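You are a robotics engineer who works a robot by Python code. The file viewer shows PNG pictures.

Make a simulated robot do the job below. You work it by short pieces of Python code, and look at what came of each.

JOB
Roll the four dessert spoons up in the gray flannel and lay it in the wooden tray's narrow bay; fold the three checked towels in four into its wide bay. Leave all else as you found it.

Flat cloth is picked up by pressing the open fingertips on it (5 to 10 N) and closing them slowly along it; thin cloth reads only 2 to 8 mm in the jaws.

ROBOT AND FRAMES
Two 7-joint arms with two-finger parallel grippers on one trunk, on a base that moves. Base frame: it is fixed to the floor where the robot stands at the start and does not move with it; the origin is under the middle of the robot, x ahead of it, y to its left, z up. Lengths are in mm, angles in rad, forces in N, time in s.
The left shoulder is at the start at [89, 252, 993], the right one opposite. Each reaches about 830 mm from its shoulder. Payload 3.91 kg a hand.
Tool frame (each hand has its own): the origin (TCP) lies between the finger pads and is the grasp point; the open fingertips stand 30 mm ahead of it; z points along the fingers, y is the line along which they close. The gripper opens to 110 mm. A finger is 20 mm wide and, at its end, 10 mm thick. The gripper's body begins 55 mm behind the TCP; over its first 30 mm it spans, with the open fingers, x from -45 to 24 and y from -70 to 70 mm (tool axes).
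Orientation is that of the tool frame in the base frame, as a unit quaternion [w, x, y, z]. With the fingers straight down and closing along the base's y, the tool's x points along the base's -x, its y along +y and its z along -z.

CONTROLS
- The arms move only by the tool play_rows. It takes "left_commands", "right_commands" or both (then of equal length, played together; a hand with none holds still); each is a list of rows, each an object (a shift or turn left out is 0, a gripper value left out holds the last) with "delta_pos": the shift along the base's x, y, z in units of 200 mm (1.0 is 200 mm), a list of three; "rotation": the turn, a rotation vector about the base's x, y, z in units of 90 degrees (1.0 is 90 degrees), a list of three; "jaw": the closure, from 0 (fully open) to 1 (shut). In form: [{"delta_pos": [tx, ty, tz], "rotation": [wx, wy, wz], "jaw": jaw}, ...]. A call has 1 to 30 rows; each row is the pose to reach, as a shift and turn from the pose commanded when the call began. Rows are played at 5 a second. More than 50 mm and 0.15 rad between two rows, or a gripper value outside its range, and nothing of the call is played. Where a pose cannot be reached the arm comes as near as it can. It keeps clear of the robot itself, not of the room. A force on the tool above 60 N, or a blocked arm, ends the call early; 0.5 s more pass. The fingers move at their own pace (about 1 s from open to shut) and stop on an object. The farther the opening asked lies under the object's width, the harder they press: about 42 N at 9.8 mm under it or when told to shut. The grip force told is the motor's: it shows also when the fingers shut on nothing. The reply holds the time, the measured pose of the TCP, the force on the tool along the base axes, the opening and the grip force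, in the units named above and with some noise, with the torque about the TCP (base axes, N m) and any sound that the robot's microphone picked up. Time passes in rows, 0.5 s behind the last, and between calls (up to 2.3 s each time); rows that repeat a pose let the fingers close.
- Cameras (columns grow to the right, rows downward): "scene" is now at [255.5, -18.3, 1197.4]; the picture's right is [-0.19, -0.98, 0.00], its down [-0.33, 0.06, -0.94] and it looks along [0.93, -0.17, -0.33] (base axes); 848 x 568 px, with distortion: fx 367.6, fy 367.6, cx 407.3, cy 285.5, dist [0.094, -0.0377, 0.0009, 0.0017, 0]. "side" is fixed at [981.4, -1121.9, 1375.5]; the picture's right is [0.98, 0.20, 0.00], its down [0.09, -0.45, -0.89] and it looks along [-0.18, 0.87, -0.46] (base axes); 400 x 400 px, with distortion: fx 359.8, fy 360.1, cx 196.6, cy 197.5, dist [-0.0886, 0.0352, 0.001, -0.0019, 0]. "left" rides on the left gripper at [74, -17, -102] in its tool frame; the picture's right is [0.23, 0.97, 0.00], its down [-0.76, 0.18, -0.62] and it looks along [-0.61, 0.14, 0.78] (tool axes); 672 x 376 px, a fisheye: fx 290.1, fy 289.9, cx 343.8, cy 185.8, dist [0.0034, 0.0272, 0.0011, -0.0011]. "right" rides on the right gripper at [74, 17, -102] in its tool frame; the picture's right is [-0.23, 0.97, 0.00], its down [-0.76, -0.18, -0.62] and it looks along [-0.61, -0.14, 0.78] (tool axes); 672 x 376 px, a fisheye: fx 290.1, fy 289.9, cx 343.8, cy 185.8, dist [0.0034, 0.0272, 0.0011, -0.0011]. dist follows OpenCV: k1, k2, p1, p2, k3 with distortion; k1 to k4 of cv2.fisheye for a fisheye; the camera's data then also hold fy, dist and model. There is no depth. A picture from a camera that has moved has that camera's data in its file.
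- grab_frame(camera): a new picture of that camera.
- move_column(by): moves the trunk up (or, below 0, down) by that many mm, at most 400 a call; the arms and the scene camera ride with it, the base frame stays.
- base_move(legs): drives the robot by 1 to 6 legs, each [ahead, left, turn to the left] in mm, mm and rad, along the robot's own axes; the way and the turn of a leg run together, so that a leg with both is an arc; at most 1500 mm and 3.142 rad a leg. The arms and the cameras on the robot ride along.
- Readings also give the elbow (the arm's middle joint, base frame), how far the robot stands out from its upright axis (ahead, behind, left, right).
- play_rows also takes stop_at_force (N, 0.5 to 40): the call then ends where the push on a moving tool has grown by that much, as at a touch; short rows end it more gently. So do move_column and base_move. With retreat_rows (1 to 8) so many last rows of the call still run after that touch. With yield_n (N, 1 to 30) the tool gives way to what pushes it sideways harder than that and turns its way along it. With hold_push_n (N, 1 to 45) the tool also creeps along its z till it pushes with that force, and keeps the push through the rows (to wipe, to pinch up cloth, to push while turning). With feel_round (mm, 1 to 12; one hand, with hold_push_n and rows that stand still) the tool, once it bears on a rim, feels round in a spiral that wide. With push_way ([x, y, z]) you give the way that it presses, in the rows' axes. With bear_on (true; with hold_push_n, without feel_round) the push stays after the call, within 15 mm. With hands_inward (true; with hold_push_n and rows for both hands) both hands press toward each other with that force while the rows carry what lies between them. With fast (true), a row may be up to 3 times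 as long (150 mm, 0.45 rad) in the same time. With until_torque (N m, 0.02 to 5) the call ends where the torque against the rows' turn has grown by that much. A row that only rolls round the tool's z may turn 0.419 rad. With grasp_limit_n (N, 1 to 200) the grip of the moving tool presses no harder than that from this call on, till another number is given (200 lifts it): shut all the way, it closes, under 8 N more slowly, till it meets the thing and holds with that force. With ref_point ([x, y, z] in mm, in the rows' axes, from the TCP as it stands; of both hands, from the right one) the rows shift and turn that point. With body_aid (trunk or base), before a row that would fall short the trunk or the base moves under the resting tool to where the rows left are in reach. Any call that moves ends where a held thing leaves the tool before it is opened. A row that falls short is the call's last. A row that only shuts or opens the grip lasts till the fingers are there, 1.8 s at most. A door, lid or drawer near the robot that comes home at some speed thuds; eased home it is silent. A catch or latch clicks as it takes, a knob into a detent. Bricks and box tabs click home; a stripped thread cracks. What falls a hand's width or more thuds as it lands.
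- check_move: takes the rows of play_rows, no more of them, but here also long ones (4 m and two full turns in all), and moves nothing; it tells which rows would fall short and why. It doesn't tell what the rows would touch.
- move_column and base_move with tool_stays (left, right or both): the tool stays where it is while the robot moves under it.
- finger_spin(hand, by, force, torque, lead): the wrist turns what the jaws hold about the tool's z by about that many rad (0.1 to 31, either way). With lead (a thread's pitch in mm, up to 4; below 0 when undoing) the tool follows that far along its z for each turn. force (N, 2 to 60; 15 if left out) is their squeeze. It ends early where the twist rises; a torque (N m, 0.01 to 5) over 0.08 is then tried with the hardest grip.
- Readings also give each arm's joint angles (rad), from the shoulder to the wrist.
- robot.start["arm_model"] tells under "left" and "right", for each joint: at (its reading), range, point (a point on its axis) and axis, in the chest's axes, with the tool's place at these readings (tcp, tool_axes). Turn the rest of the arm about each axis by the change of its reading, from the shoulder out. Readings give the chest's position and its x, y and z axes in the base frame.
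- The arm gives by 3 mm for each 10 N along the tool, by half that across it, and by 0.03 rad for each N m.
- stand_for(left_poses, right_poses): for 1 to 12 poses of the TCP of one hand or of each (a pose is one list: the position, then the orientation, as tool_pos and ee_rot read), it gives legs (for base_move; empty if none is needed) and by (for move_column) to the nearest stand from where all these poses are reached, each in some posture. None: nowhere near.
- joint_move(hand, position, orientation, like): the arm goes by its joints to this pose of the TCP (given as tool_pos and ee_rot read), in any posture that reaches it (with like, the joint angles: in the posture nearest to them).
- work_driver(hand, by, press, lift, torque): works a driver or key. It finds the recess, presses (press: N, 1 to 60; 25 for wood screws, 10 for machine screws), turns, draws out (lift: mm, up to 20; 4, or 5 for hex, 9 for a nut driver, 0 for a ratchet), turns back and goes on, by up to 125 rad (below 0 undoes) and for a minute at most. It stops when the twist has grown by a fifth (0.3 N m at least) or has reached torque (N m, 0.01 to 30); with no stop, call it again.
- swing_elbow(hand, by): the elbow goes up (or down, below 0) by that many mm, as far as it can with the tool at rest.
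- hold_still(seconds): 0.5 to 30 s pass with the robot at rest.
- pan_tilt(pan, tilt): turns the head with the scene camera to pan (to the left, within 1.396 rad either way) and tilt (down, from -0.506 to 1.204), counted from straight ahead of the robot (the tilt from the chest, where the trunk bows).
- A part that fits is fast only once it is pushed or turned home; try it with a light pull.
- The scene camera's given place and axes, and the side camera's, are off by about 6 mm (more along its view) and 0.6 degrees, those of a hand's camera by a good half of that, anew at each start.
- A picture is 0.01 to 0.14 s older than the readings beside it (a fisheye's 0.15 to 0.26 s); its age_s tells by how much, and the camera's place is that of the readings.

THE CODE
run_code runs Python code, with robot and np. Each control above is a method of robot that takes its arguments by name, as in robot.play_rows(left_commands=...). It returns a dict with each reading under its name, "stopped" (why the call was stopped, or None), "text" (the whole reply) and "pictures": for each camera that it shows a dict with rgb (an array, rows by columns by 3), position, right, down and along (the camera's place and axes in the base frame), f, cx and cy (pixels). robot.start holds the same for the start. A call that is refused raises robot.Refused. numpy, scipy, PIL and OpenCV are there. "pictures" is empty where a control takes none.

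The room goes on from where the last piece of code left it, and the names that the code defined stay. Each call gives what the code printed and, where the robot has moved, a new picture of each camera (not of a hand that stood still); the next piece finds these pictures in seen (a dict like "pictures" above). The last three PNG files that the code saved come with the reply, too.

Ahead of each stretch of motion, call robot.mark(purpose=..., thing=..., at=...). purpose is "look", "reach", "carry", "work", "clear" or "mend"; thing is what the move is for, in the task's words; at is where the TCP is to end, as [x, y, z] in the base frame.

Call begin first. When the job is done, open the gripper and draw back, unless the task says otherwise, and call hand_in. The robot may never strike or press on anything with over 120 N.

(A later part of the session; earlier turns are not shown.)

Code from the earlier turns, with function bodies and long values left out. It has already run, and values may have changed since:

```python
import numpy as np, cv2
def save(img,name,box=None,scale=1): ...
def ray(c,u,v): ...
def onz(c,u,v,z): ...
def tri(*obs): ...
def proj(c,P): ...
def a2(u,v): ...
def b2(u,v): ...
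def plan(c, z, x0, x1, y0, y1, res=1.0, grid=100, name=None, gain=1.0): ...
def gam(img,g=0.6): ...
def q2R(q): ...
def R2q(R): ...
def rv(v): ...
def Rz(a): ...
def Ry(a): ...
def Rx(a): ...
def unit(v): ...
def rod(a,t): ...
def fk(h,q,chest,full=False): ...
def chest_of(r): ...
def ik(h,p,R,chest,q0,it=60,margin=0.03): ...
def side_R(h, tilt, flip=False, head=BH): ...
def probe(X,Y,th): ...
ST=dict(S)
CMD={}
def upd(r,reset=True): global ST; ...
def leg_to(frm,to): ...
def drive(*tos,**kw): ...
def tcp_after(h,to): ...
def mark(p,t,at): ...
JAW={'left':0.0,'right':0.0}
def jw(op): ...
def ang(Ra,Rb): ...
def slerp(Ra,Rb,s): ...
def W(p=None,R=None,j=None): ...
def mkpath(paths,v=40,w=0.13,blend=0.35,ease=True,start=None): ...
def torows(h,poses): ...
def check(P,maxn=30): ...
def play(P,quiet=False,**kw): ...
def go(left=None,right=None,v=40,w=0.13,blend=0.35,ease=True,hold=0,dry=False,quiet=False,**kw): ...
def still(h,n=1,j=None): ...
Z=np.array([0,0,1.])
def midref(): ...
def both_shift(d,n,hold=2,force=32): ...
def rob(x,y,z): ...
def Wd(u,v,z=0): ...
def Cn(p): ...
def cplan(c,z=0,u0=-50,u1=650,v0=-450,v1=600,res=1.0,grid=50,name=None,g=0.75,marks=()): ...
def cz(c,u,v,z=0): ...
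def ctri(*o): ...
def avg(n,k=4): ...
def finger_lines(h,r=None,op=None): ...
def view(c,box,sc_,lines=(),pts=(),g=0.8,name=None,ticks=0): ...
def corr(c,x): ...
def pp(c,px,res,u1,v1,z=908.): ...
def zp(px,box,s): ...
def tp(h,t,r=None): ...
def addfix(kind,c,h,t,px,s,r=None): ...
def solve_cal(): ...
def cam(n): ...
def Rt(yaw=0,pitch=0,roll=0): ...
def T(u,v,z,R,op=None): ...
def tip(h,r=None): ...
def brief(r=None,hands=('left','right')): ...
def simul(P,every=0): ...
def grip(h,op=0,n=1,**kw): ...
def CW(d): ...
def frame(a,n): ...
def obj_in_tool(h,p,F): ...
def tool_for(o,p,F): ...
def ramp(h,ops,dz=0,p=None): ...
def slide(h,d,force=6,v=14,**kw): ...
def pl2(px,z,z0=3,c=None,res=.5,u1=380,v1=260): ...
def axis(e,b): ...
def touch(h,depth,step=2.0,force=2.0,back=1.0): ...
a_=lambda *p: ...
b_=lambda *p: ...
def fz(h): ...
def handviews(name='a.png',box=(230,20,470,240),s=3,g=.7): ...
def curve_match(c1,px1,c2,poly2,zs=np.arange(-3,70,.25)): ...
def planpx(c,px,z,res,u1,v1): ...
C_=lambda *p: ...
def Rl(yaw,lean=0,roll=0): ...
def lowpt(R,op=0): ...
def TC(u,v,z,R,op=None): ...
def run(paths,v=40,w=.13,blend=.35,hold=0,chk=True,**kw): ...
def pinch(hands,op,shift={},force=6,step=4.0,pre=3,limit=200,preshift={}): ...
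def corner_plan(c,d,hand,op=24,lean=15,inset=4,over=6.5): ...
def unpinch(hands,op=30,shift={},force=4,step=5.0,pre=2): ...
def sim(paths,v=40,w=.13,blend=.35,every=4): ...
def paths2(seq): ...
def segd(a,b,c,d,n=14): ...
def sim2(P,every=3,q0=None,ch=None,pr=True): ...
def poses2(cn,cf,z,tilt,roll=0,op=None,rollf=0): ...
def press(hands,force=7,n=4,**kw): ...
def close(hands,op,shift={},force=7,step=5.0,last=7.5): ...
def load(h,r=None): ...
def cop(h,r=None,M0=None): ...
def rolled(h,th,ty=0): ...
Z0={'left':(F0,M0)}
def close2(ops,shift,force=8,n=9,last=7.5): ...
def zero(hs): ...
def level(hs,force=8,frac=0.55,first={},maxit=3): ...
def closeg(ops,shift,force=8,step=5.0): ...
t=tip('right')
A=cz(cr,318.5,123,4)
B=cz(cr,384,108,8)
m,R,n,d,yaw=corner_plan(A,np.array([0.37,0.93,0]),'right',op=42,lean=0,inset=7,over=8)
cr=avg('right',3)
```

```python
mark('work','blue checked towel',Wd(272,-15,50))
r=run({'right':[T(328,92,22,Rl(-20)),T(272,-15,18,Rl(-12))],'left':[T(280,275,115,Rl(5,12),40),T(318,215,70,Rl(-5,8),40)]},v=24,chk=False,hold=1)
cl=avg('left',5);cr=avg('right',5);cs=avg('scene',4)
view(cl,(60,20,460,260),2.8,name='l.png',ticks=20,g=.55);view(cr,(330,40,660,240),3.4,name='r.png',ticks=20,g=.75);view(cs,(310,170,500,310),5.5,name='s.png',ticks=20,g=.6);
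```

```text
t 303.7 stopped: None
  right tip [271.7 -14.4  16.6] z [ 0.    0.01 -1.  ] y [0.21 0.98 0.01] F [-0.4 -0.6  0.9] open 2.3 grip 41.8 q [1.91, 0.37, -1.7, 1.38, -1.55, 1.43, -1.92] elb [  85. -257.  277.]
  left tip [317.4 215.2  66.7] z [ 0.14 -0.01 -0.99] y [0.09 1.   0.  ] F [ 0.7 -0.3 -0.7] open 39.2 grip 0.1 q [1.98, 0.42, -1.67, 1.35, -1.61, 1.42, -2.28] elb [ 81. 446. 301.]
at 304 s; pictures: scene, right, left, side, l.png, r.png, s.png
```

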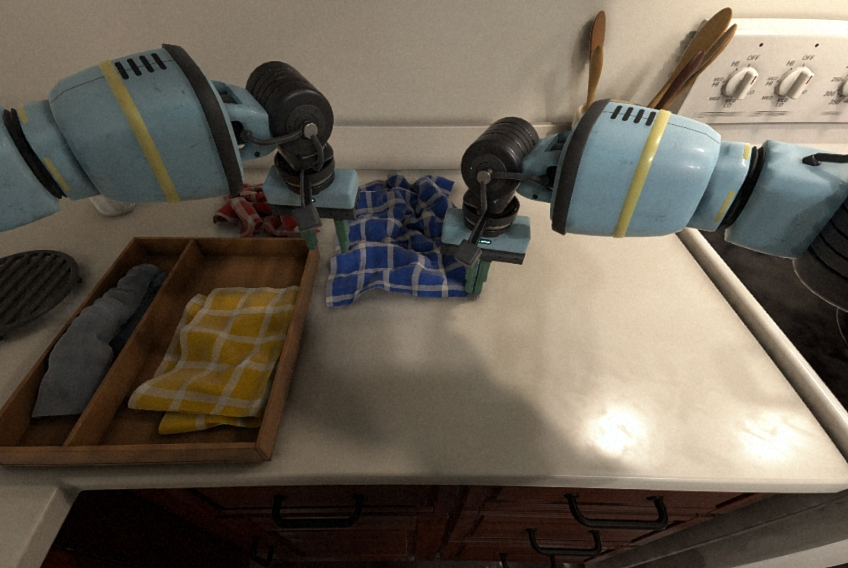

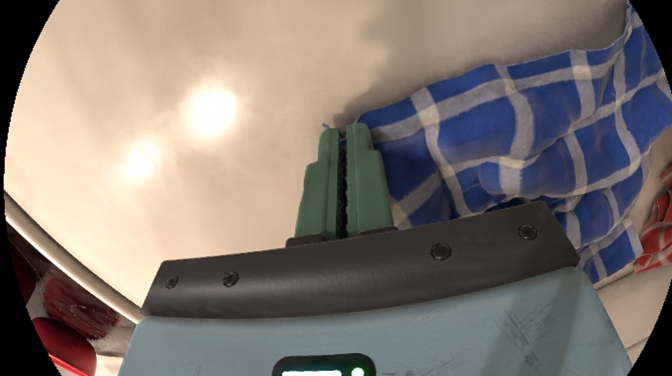

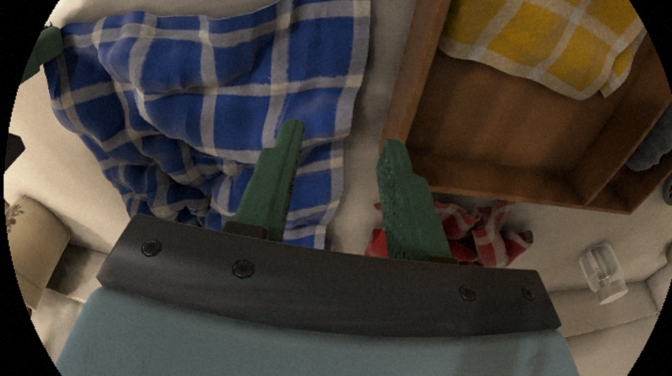

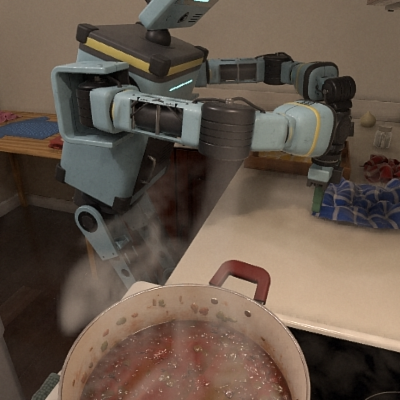

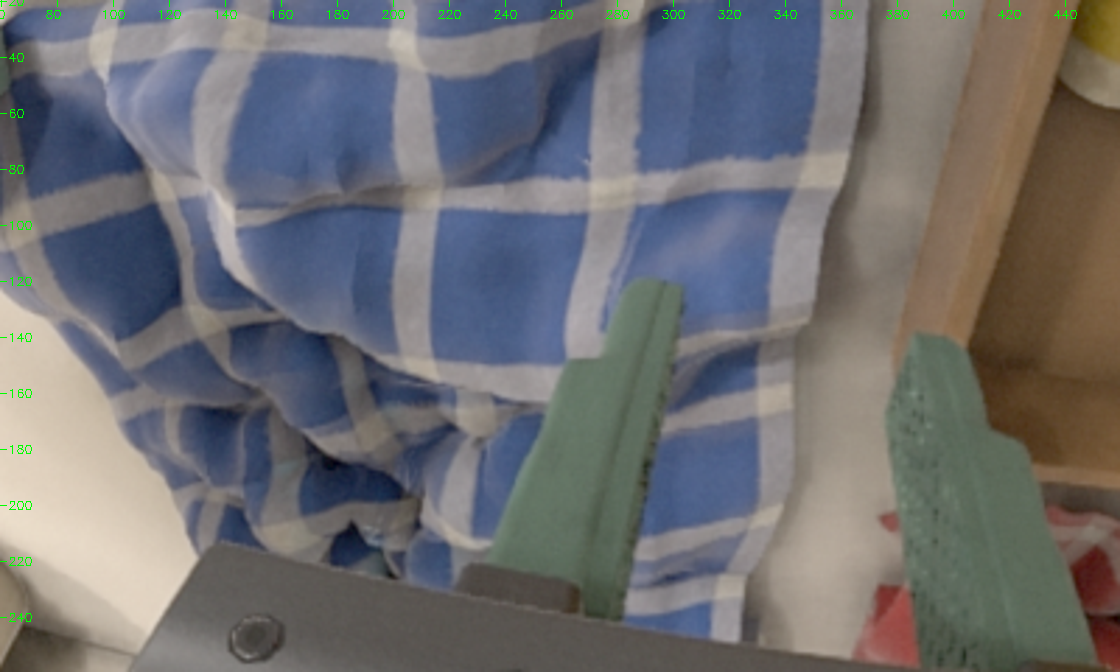

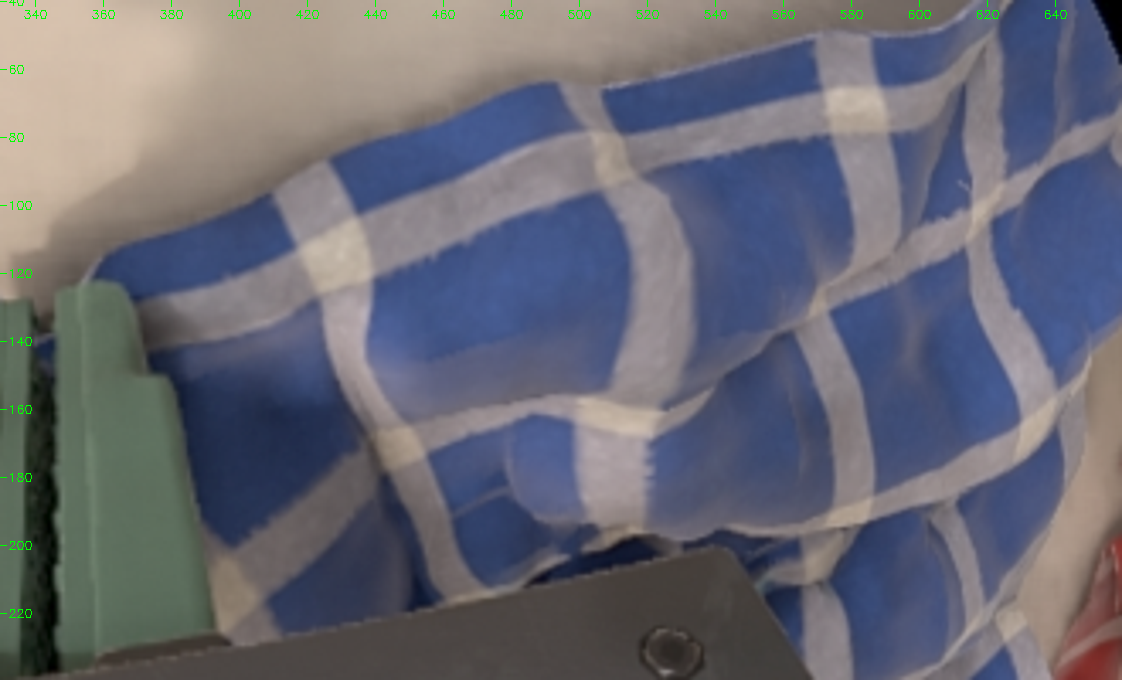

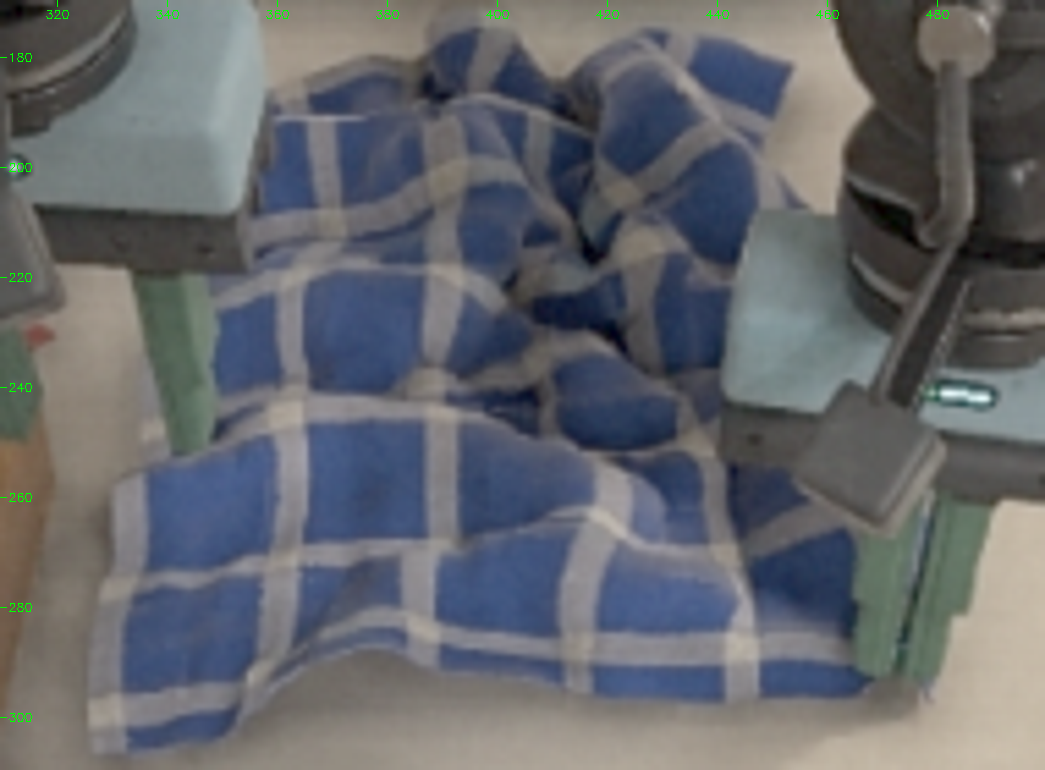

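```python
A=cz(cs,326.5,306.7,3);B=cz(cs,351,304,3);C=cz(cs,329,277,10);print(A,B,C,ctri((cs,329,298.5),(cl,361,9)),ctri((cs,329,277),(cl,352,79)))
def pick_corner(h,A,dvec,op=40,inset=8,over=8,via=None,other=None,force=7,lean=0,name='',shift=12):
    m,R,n,d,yaw=corner_plan(A,np.array([dvec[0],dvec[1],0.]),h,op=op,lean=lean,inset=inset,over=over);print('at',m.round(1),'yaw',round(yaw))
    mark('reach',name,Wd(m[0],m[1],32))
    ws=(via or [])+[T(m[0],m[1],38,R,op)]
    r=run({h:ws},chk=False,v=30,hold=1,quiet=True)
    if r is None: return None
    zero([h]);go(**{h:[T(m[0],m[1],2,R,op)]},v=18,quiet=True)
    mark('work',name,Wd(m[0],m[1],32))
    press((h,),force,3);level((h,),force,first={h:0.011})
    c=avg(h,2);view(c,(170,20,520,240),2.6,name='pre_'+h+'.png',g=.6)
    r=closeg({h:op},{h:[d[0]*shift,d[1]*shift,0]},force=force,step=3.99)
    return r
r=pick_corner('left',A,B-A,name='blue checked towel')
```

```text
[245.2 217.4   3. ] [250.4 179.7   3. ] [302.3 220.3  10. ] (array([260.6, 216.9,   3.9]), [1.4, 1.4]) (array([307.5, 220.9,   5. ]), [1.1, 1.1])
at [257.  190.3] yaw 8
t 306.8 stopped: None
  left tip [256.8 189.5   1.5] z [ 0.01 -0.   -1.  ] y [-0.13  0.99 -0.  ] F [ 1.4 -1.1  6.1] open 39.2 grip 0.0 q [1.89, 0.4, -1.72, 1.46, -1.58, 1.4, -1.94] elb [ 83. 441. 272.]
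  left cop [-3.1  8.7] of 25 roll 0
t 309.3 stopped: None
  left tip [258.6 178.6   1.4] z [ 0.01 -0.   -1.  ] y [-0.14  0.99 -0.  ] F [0.8 1.5 8. ] open 2.3 grip 42.2 q [1.89, 0.37, -1.72, 1.43, -1.58, 1.4, -1.93] elb [ 86. 431. 271.]
at 309 s; pictures: scene, left, side, pre_left.png
```

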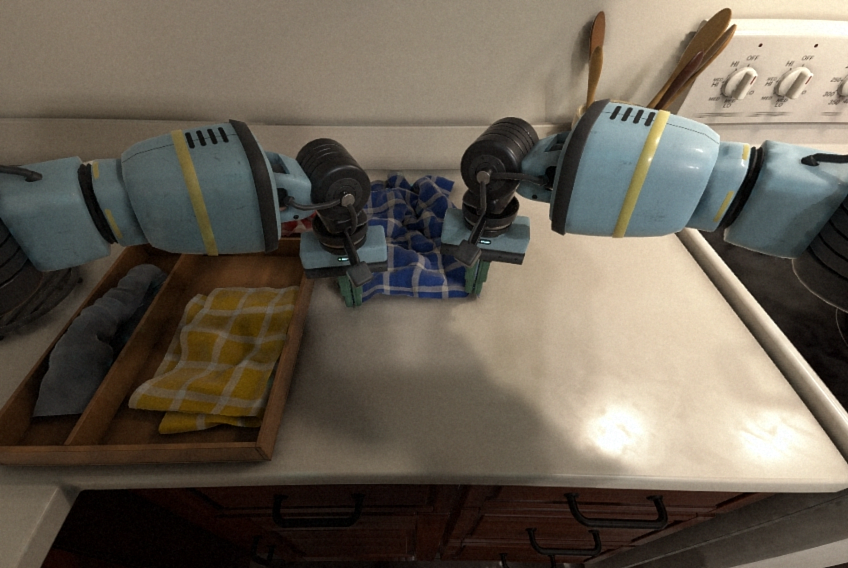

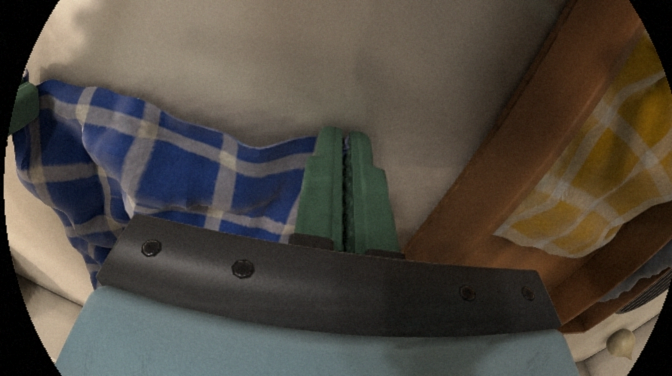

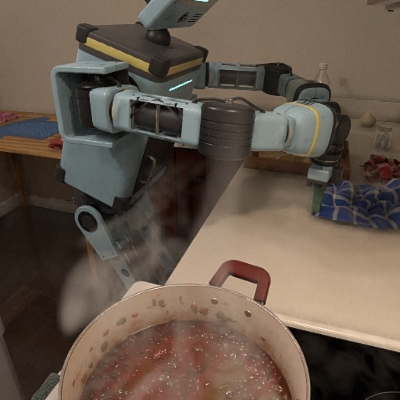

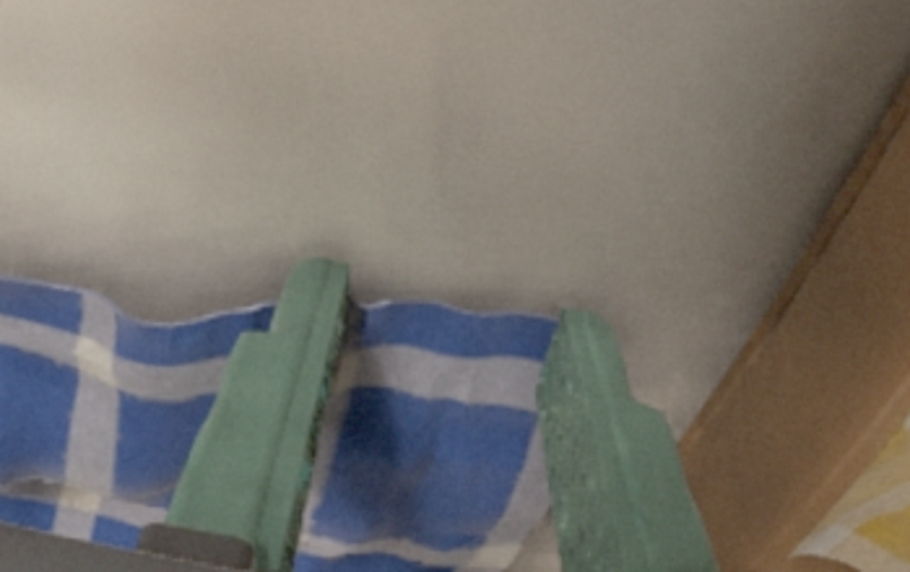

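```python
def both(u,vc,z,lean,span,yaw=0,op=None):
    R=Rl(yaw,lean);return T(u,vc+span/2,z,R,op),T(u,vc-span/2,z,R,op)
def pathsb(seq):
    a=[both(*s) for s in seq];return {'left':[x[0] for x in a],'right':[x[1] for x in a]}
mark('work','blue checked towel',Wd(346,132,360))
r=run(pathsb([(266,75,40,5,194),(295,45,160,38,195),(375,35,352,75,195)]),v=32,w=.12,chk=True,hold=1)
cs=avg('scene',3);cd=avg('side',6);view(cd,(250,60,400,260),4.5,name='d.png',ticks=20,g=.7);
```

```text
check 15 rows: every row is in reach
t 312.7 stopped: None
  left tip [375.  132.1 350.6] z [ 0.96  0.   -0.27] y [-0.  1.  0.] F [ 1.3 -0.2 -2.3] open 2.3 grip 42.0 q [2.34, 0.34, -1.72, 1.71, -2.48, 1.32, -1.59] elb [ 62. 424. 415.]
  right tip [374.7 -61.9 350.3] z [ 0.97 -0.   -0.26] y [0. 1. 0.] F [ 1.7 -1.5  0.1] open 2.2 grip 42.2 q [2.3, 0.64, -1.67, 1.87, -2.52, 1.24, -1.7] elb [  28. -339.  387.]
at 313 s; pictures: scene, right, left, side, d.png
```

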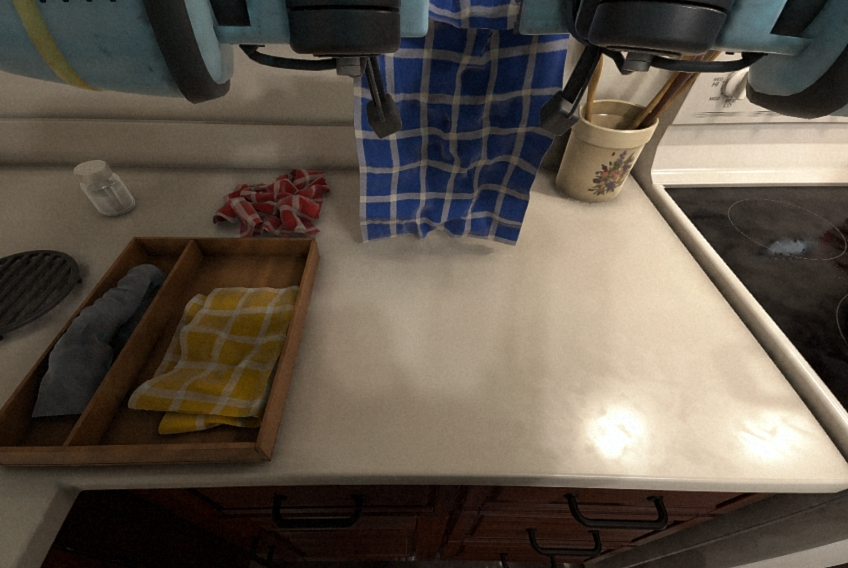

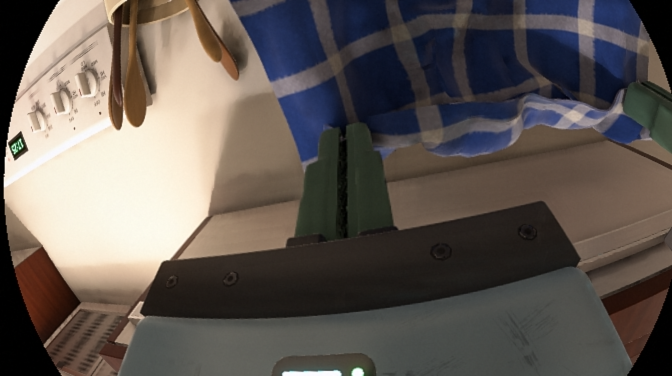

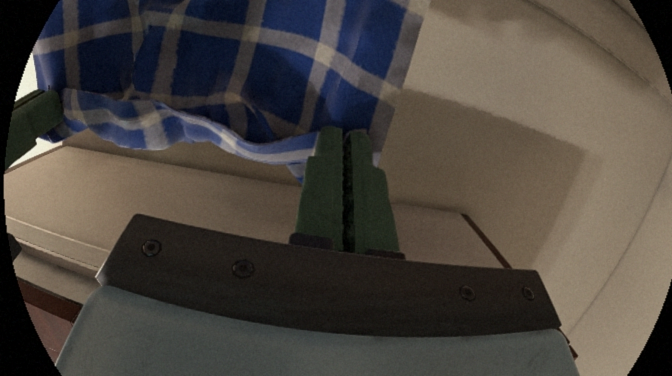

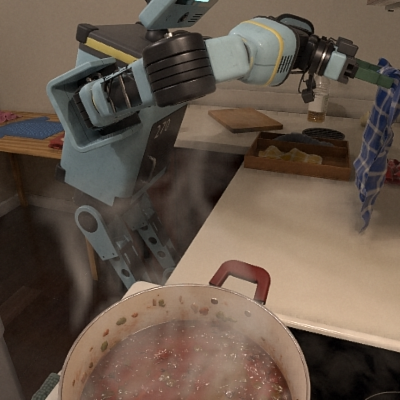

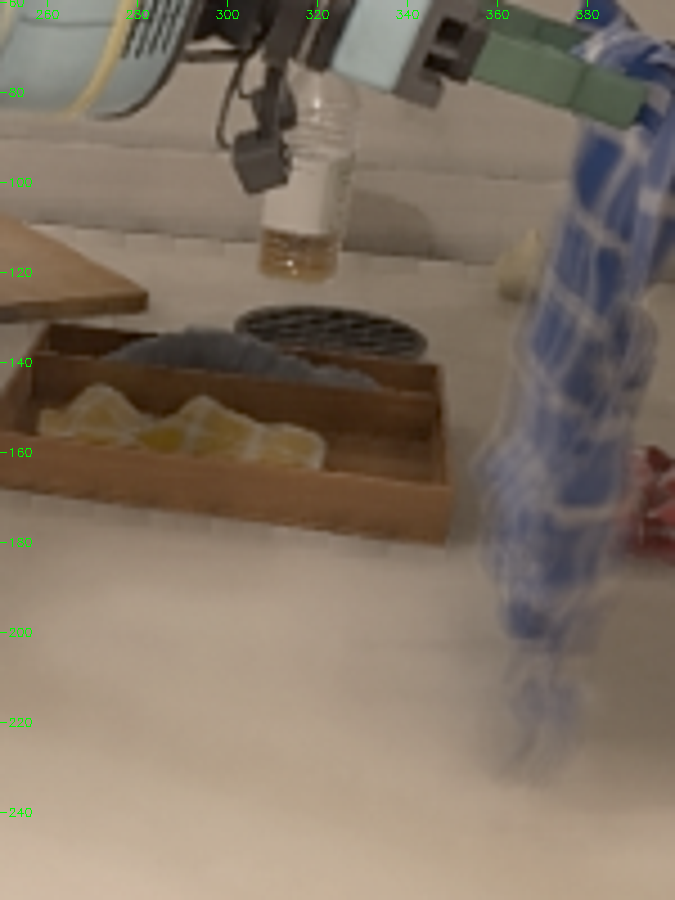

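```python
mark('work','blue checked towel',Wd(36,132,33))
r=run(pathsb([(368,35,335,72,195),(150,35,112,20,195),(38,35,10,0,195),(36,35,3,0,195)]),v=28,w=.11,chk=False,hold=0)
cs=avg('scene',3);cplan(cs,0,-20,480,-200,260,0.55,name='p.png');
```

```text
t 317.5 stopped: None
  left tip [ 35.3 131.8   2.4] z [-0.01  0.   -1.  ] y [0.01 1.   0.  ] F [ 0.2 -0.1  2.3] open 2.3 grip 42.2 q [1.87, 0.38, -1.74, 2.18, -1.71, 1.44, -1.33] elb [ 85. 433. 265.]
  right tip [ 35.1 -62.    2.4] z [-0.01  0.   -1.  ] y [0.01 1.   0.  ] F [-0.1 -1.3  3.4] open 2.2 grip 41.9 q [1.91, 0.74, -1.81, 2.37, -1.74, 1.4, -1.49] elb [  29. -366.  277.]
at 317 s; pictures: scene, right, left, side, p.png
```

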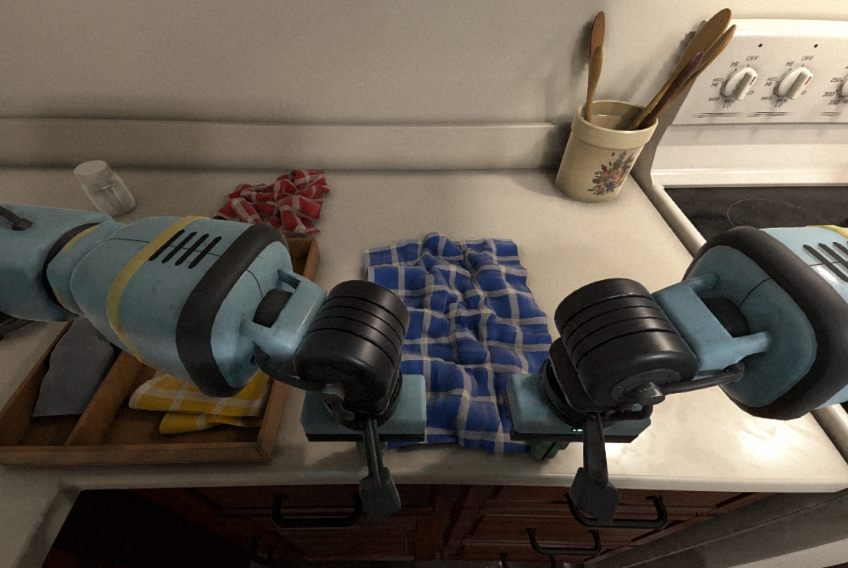

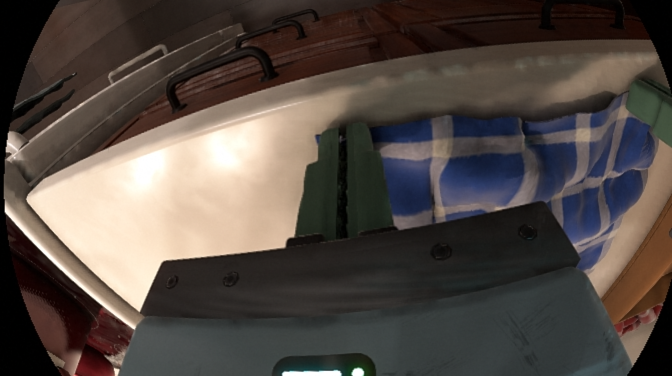

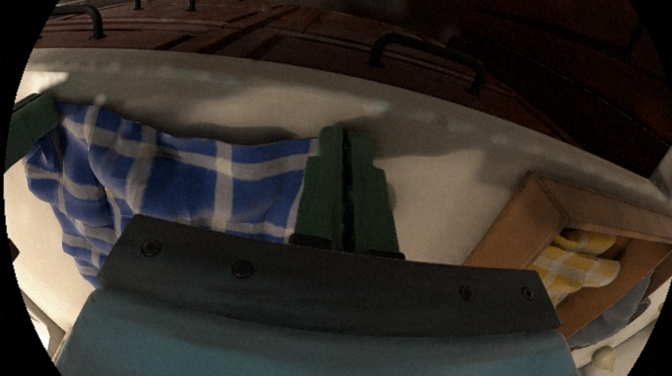

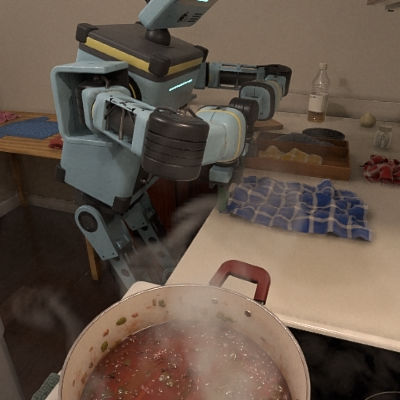

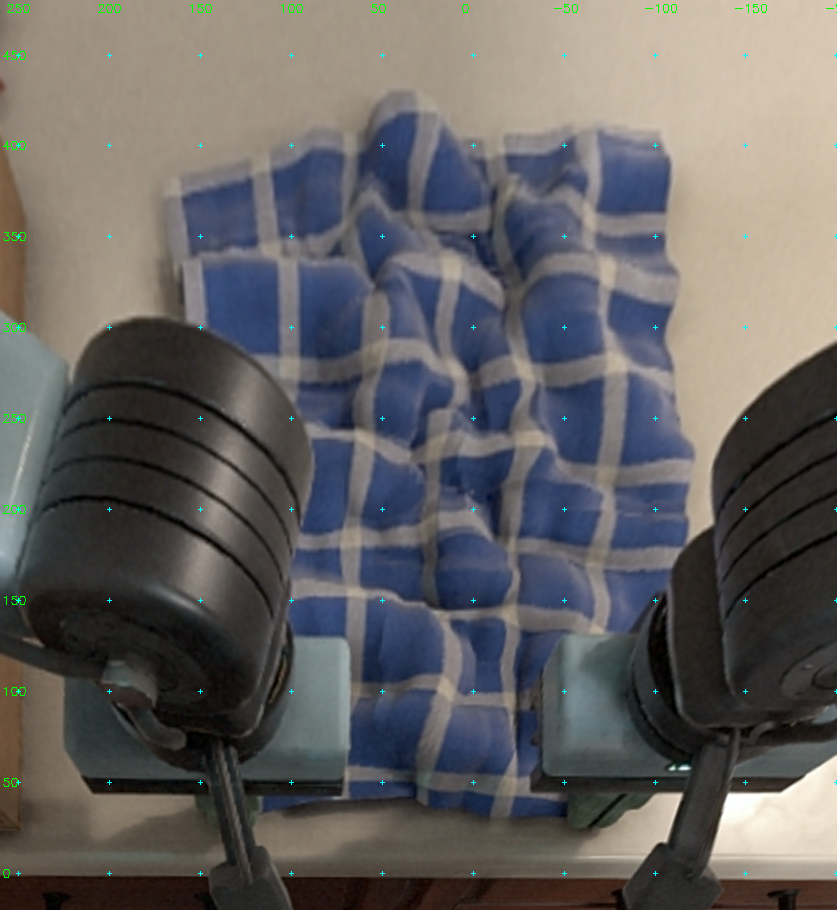

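```python
r=unpinch(('left','right'),44,{'left':[0,26,0],'right':[0,-26,0]},force=4,step=6.3,pre=1)
mark('reach','blue checked towel, middle line',Wd(215,205,110))
r=run({'left':[T(40,160,40,Rl(5,0),44),T(212,215,85,Rl(85),40)],'right':[T(40,-90,40,Rl(-5,0),44),T(215,-140,85,Rl(-85),40)]},chk=False,w=.148)
cs=avg('scene',4);cplan(cs,5,-20,480,-200,260,0.55,name='p.png');cd=avg('side',6);view(cd,(215,160,385,260),6,name='d.png',ticks=20);
```

```text
t 319.6 stopped: None
  left tip [ 35.2 157.4   2.2] z [-0.01 -0.   -1.  ] y [ 0.01  1.   -0.  ] F [-1.  -1.   6.9] open 44.1 grip 0.0 q [1.87, 0.46, -1.75, 2.24, -1.72, 1.44, -1.35] elb [ 76. 461. 267.]
  right tip [ 35.6 -87.8   2.1] z [-0.    0.01 -1.  ] y [0.01 1.   0.01] F [0.1 0.3 3.1] open 44.3 grip 0.0 q [1.92, 0.83, -1.82, 2.4, -1.75, 1.4, -1.56] elb [   9. -391.  278.]
t 322.5 stopped: None
  left tip [212.2 215.3  83.5] z [-0. -0. -1.] y [-1.    0.08  0.  ] F [ 0.3 -0.4 -0.5] open 41.2 grip 0.0 q [1.99, 0.55, -1.61, 1.71, -1.51, 1.56, -0.48] elb [ 65. 486. 305.]
  right tip [ 215.4 -140.5   84.4] z [-0.  0. -1.] y [ 1.    0.09 -0.  ] F [-0.3 -0.6  0.8] open 41.4 grip 0.0 q [2.06, 0.78, -1.7, 1.77, -1.48, 1.52, -0.69] elb [  18. -378.  317.]
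at 322 s; pictures: scene, right, left, side, p.png, d.png
```

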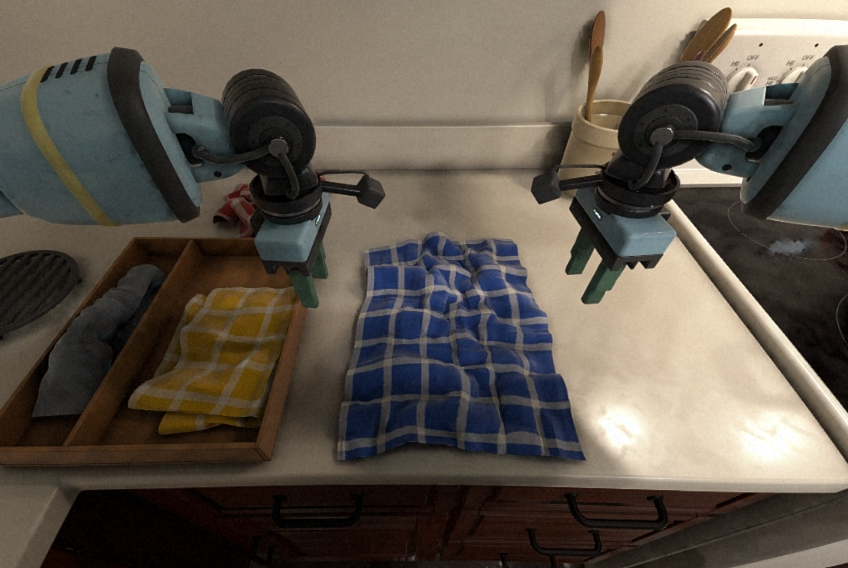

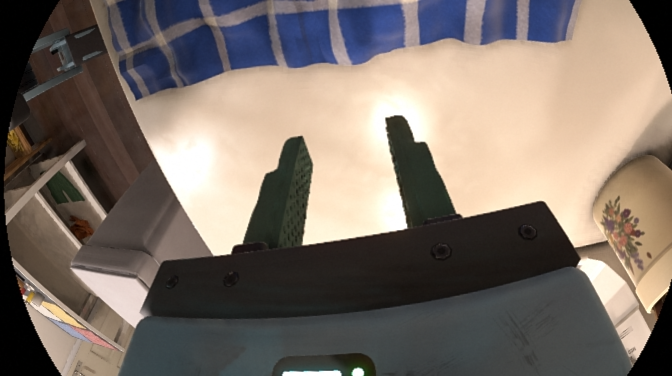

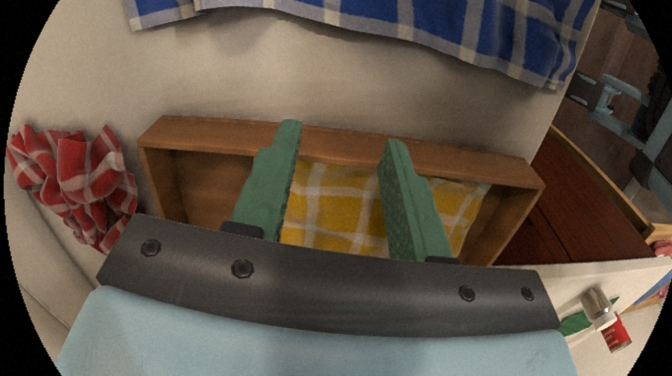

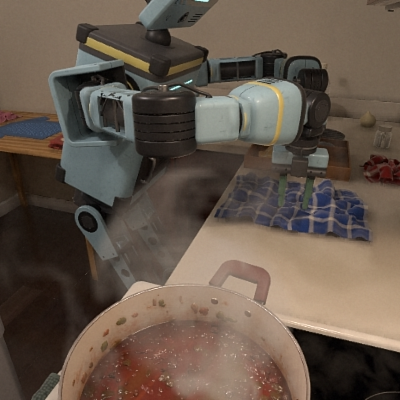

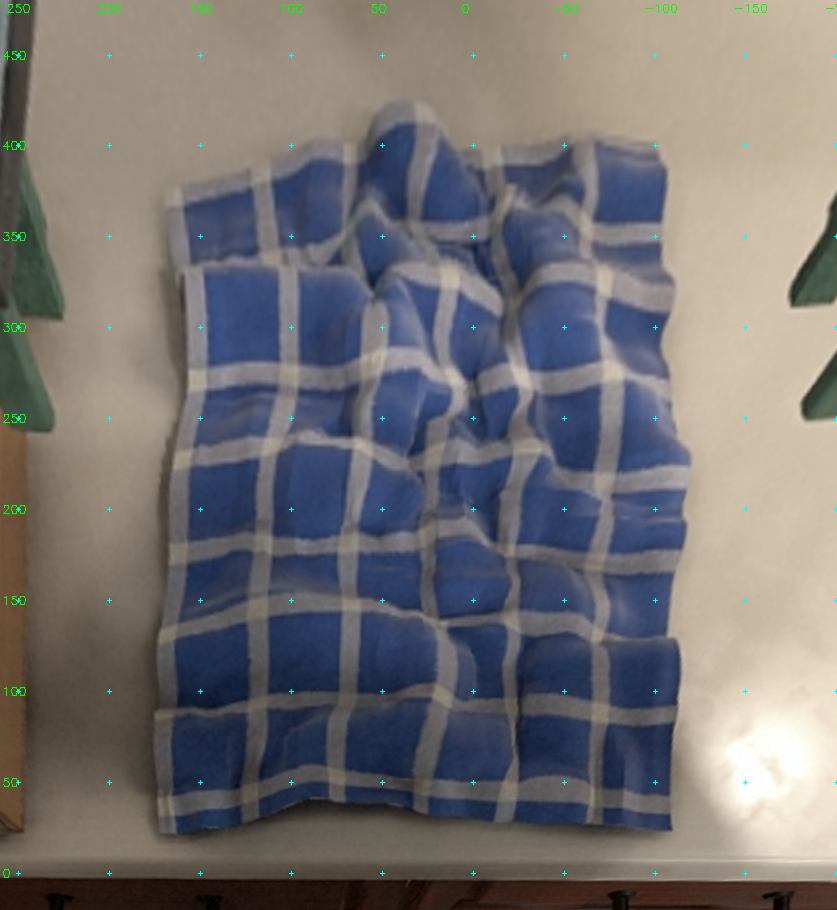

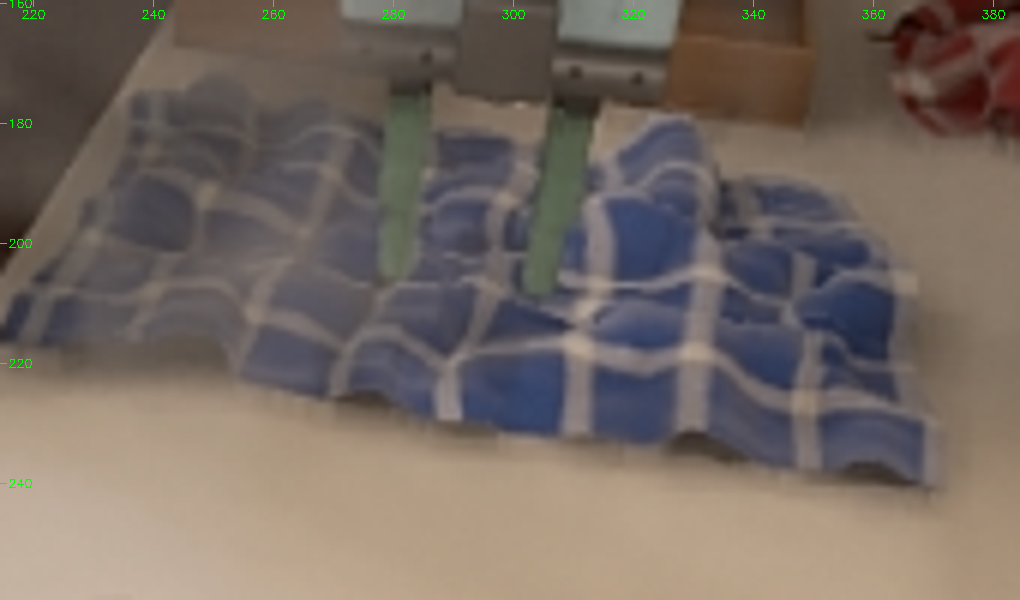

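```python
print(ctri((cs,543,320.5),(cr,410,15)) if False else '', 'right 5th stripe',cz(cs,530,323,3),'left',cz(cs,372,315,6))
mark('work','blue checked towel, smooth it',Wd(316,140,32))
r=run({'left':[T(316,142,48,Rl(90),62)],'right':[T(212,-95,45,Rl(-90),40)]},chk=False,v=30,hold=1,quiet=True)
zero(['left','right'])
go(left=[T(316,140,2,Rl(90),62)],v=18,quiet=True)
press(('left',),6,2);level(('left',),6,first={'left':0.008},frac=.65)
p,R=CMD['left']
r=play({'left':[(p+CW([3.2*i,0.8*i,0]),R,jw(62+6*i)) for i in range(1,6)]},hold_push_n=6,push_way=[0,0,-1])
mark('reach','blue checked towel, middle line',Wd(224,138,32))
r=run({'left':[T(330,144,32,Rl(90),90),T(222,140,40,Rl(90),40)]},chk=False,v=30,hold=1,quiet=True)
cs=avg('scene',4);cplan(cs,5,-20,480,-200,260,0.55,name='p.png');
```

```text
right 5th stripe [213.2 -93.2   3. ] left [226.3 144.6   6. ]
t 326.8 stopped: None
  left tip [316.4 140.5   1.3] z [ 0. -0. -1.] y [-1. -0. -0.] F [ 0.6 -0.   5.2] open 60.1 grip 0.5 q [1.84, 0.14, -1.65, 1.01, -1.58, 1.45, -0.7] elb [ 97. 357. 258.]
  left cop [-0.2 25.6] of 35 roll -0.008
  left cop [ -2.1 -12.8] of 35 roll 0
t 329.2 stopped: None
  left tip [332.  144.1   1.4] z [-0.01  0.   -1.  ] y [-1.   -0.    0.01] F [-1.1 -0.8  6. ] open 92.0 grip 0.1 q [1.84, 0.09, -1.65, 0.88, -1.57, 1.46, -0.78] elb [ 99. 340. 257.]
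at 331 s; pictures: scene, right, left, side, p.png
```

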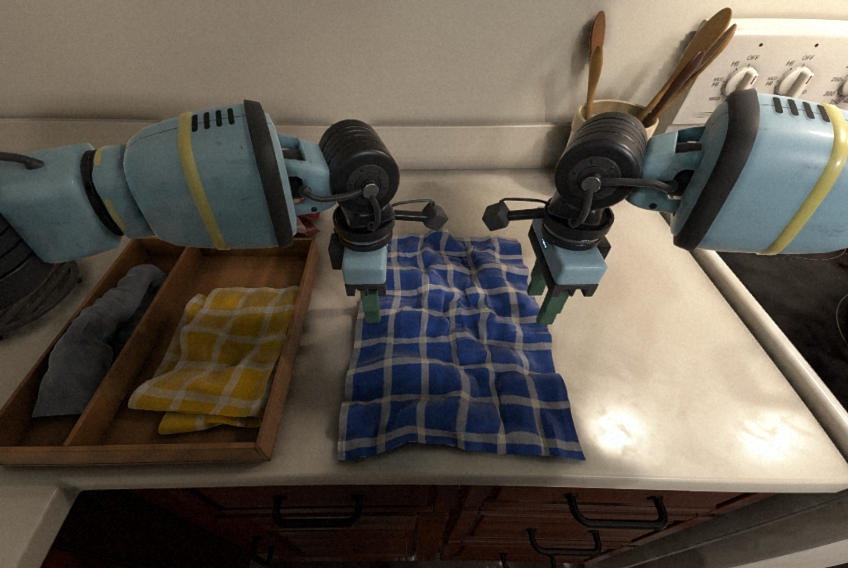

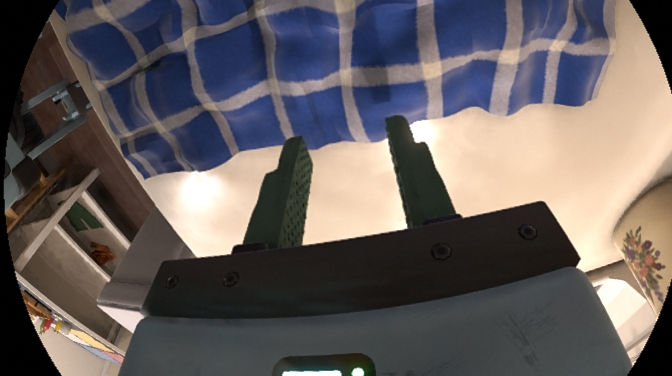

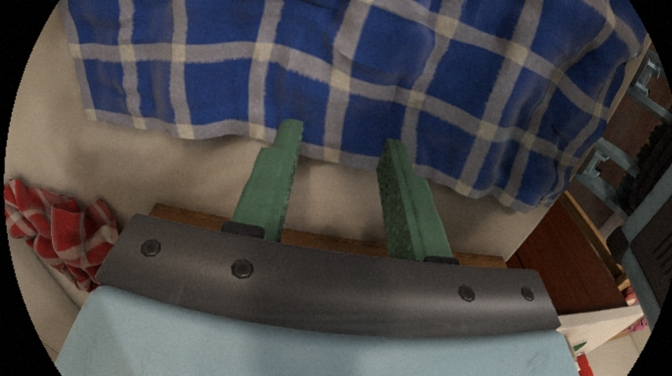

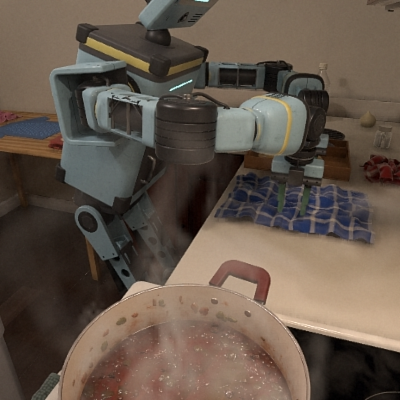

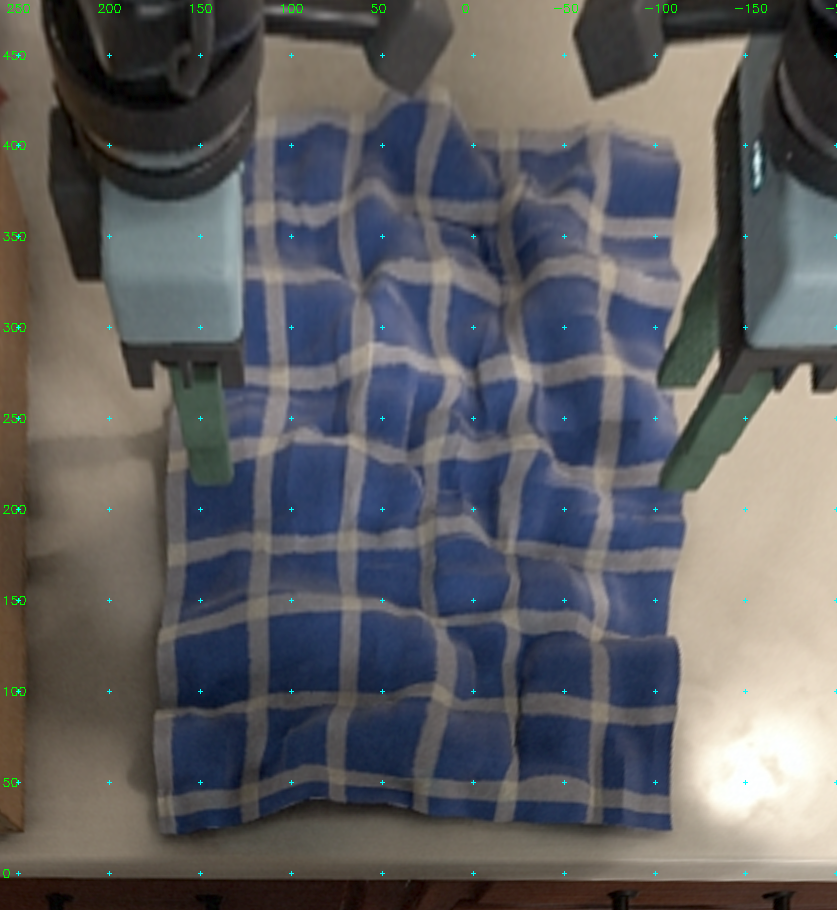

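```python
zero(['left','right'])
mark('work','blue checked towel',Wd(222,140,32))
go(left=[T(222,140,2,Rl(90),40)],right=[T(213,-90,2,Rl(-90),40)],v=18,quiet=True)
press(('left','right'),7,3);ok=level(('left','right'),7,first={'left':.01,'right':.01})
r=closeg({'left':40,'right':40},{'left':[12,2,0],'right':[12,-2,0]},force=7,step=3.99)
if min(r['left_opening'],r['right_opening'])>0.8:
    a,b=tip('left'),tip('right');print(np.linalg.norm(a-b))
    mark('work','blue checked towel',Wd(255,146,262))
    r=run({'left':[T(a[0],a[1]+1,30,Rl(90)),T(262,146,228,Rt(90,14))],'right':[T(b[0],b[1]-1,30,Rl(-90)),T(262,-94,228,Rt(-90,14))]},chk=False,v=30,hold=1)
cd=avg('side',6);view(cd,(240,110,400,260),5,name='d.png',ticks=20);
```

```text
t 333.1 stopped: None
  left tip [222.2 140.4   1.6] z [ 0.   -0.01 -1.  ] y [-1. -0. -0.] F [-0.   0.3  5.8] open 40.3 grip 0.1 q [1.85, 0.33, -1.66, 1.53, -1.63, 1.45, -0.35] elb [ 89. 417. 260.]
  right tip [212.7 -89.6   1.4] z [-0. -0. -1.] y [ 1.    0.01 -0.  ] F [-0.3 -1.4  8. ] open 40.3 grip 0.2 q [1.92, 0.65, -1.77, 1.73, -1.6, 1.38, -0.49] elb [  46. -342.  282.]
  left cop [ -9.7 -17. ] of 25 roll 0.01
  right cop [-5.  19.2] of 25 roll -0.01
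  left cop [-7.4  4.4] of 25 roll 0
  right cop [6.6 3.8] of 25 roll 0
t 336.4 stopped: None
  left tip [233.3 141.9   1.2] z [ 0.   -0.01 -1.  ] y [-1. -0. -0.] F [-1.  -1.2  7.4] open 2.5 grip 7.6 q [1.84, 0.31, -1.66, 1.48, -1.63, 1.44, -0.39] elb [ 89. 413. 260.]
  right tip [223.7 -91.4   1.4] z [ 0.  0. -1.] y [1.   0.01 0.  ] F [-1.2  0.1  7.7] open 2.9 grip 7.4 q [1.92, 0.64, -1.76, 1.68, -1.59, 1.38, -0.53] elb [  49. -339.  279.]
233.49751604674515
t 338.6 stopped: None
  left tip [262.3 146.5 227.4] z [ 0.24 -0.   -0.97] y [-0.97  0.   -0.24] F [ 0.6 -0.7 -0.7] open 2.5 grip 7.9 q [2.2, 0.33, -1.5, 1.51, -1.54, 1.66, -0.39] elb [ 77. 419. 378.]
  right tip [262.5 -94.2 226.9] z [ 0.25 -0.   -0.97] y [ 0.97 -0.    0.25] F [-0.1 -0.6  0.5] open 2.7 grip 7.4 q [2.26, 0.64, -1.58, 1.66, -1.49, 1.61, -0.55] elb [  32. -340.  382.]
at 339 s; pictures: scene, right, left, side, d.png
```

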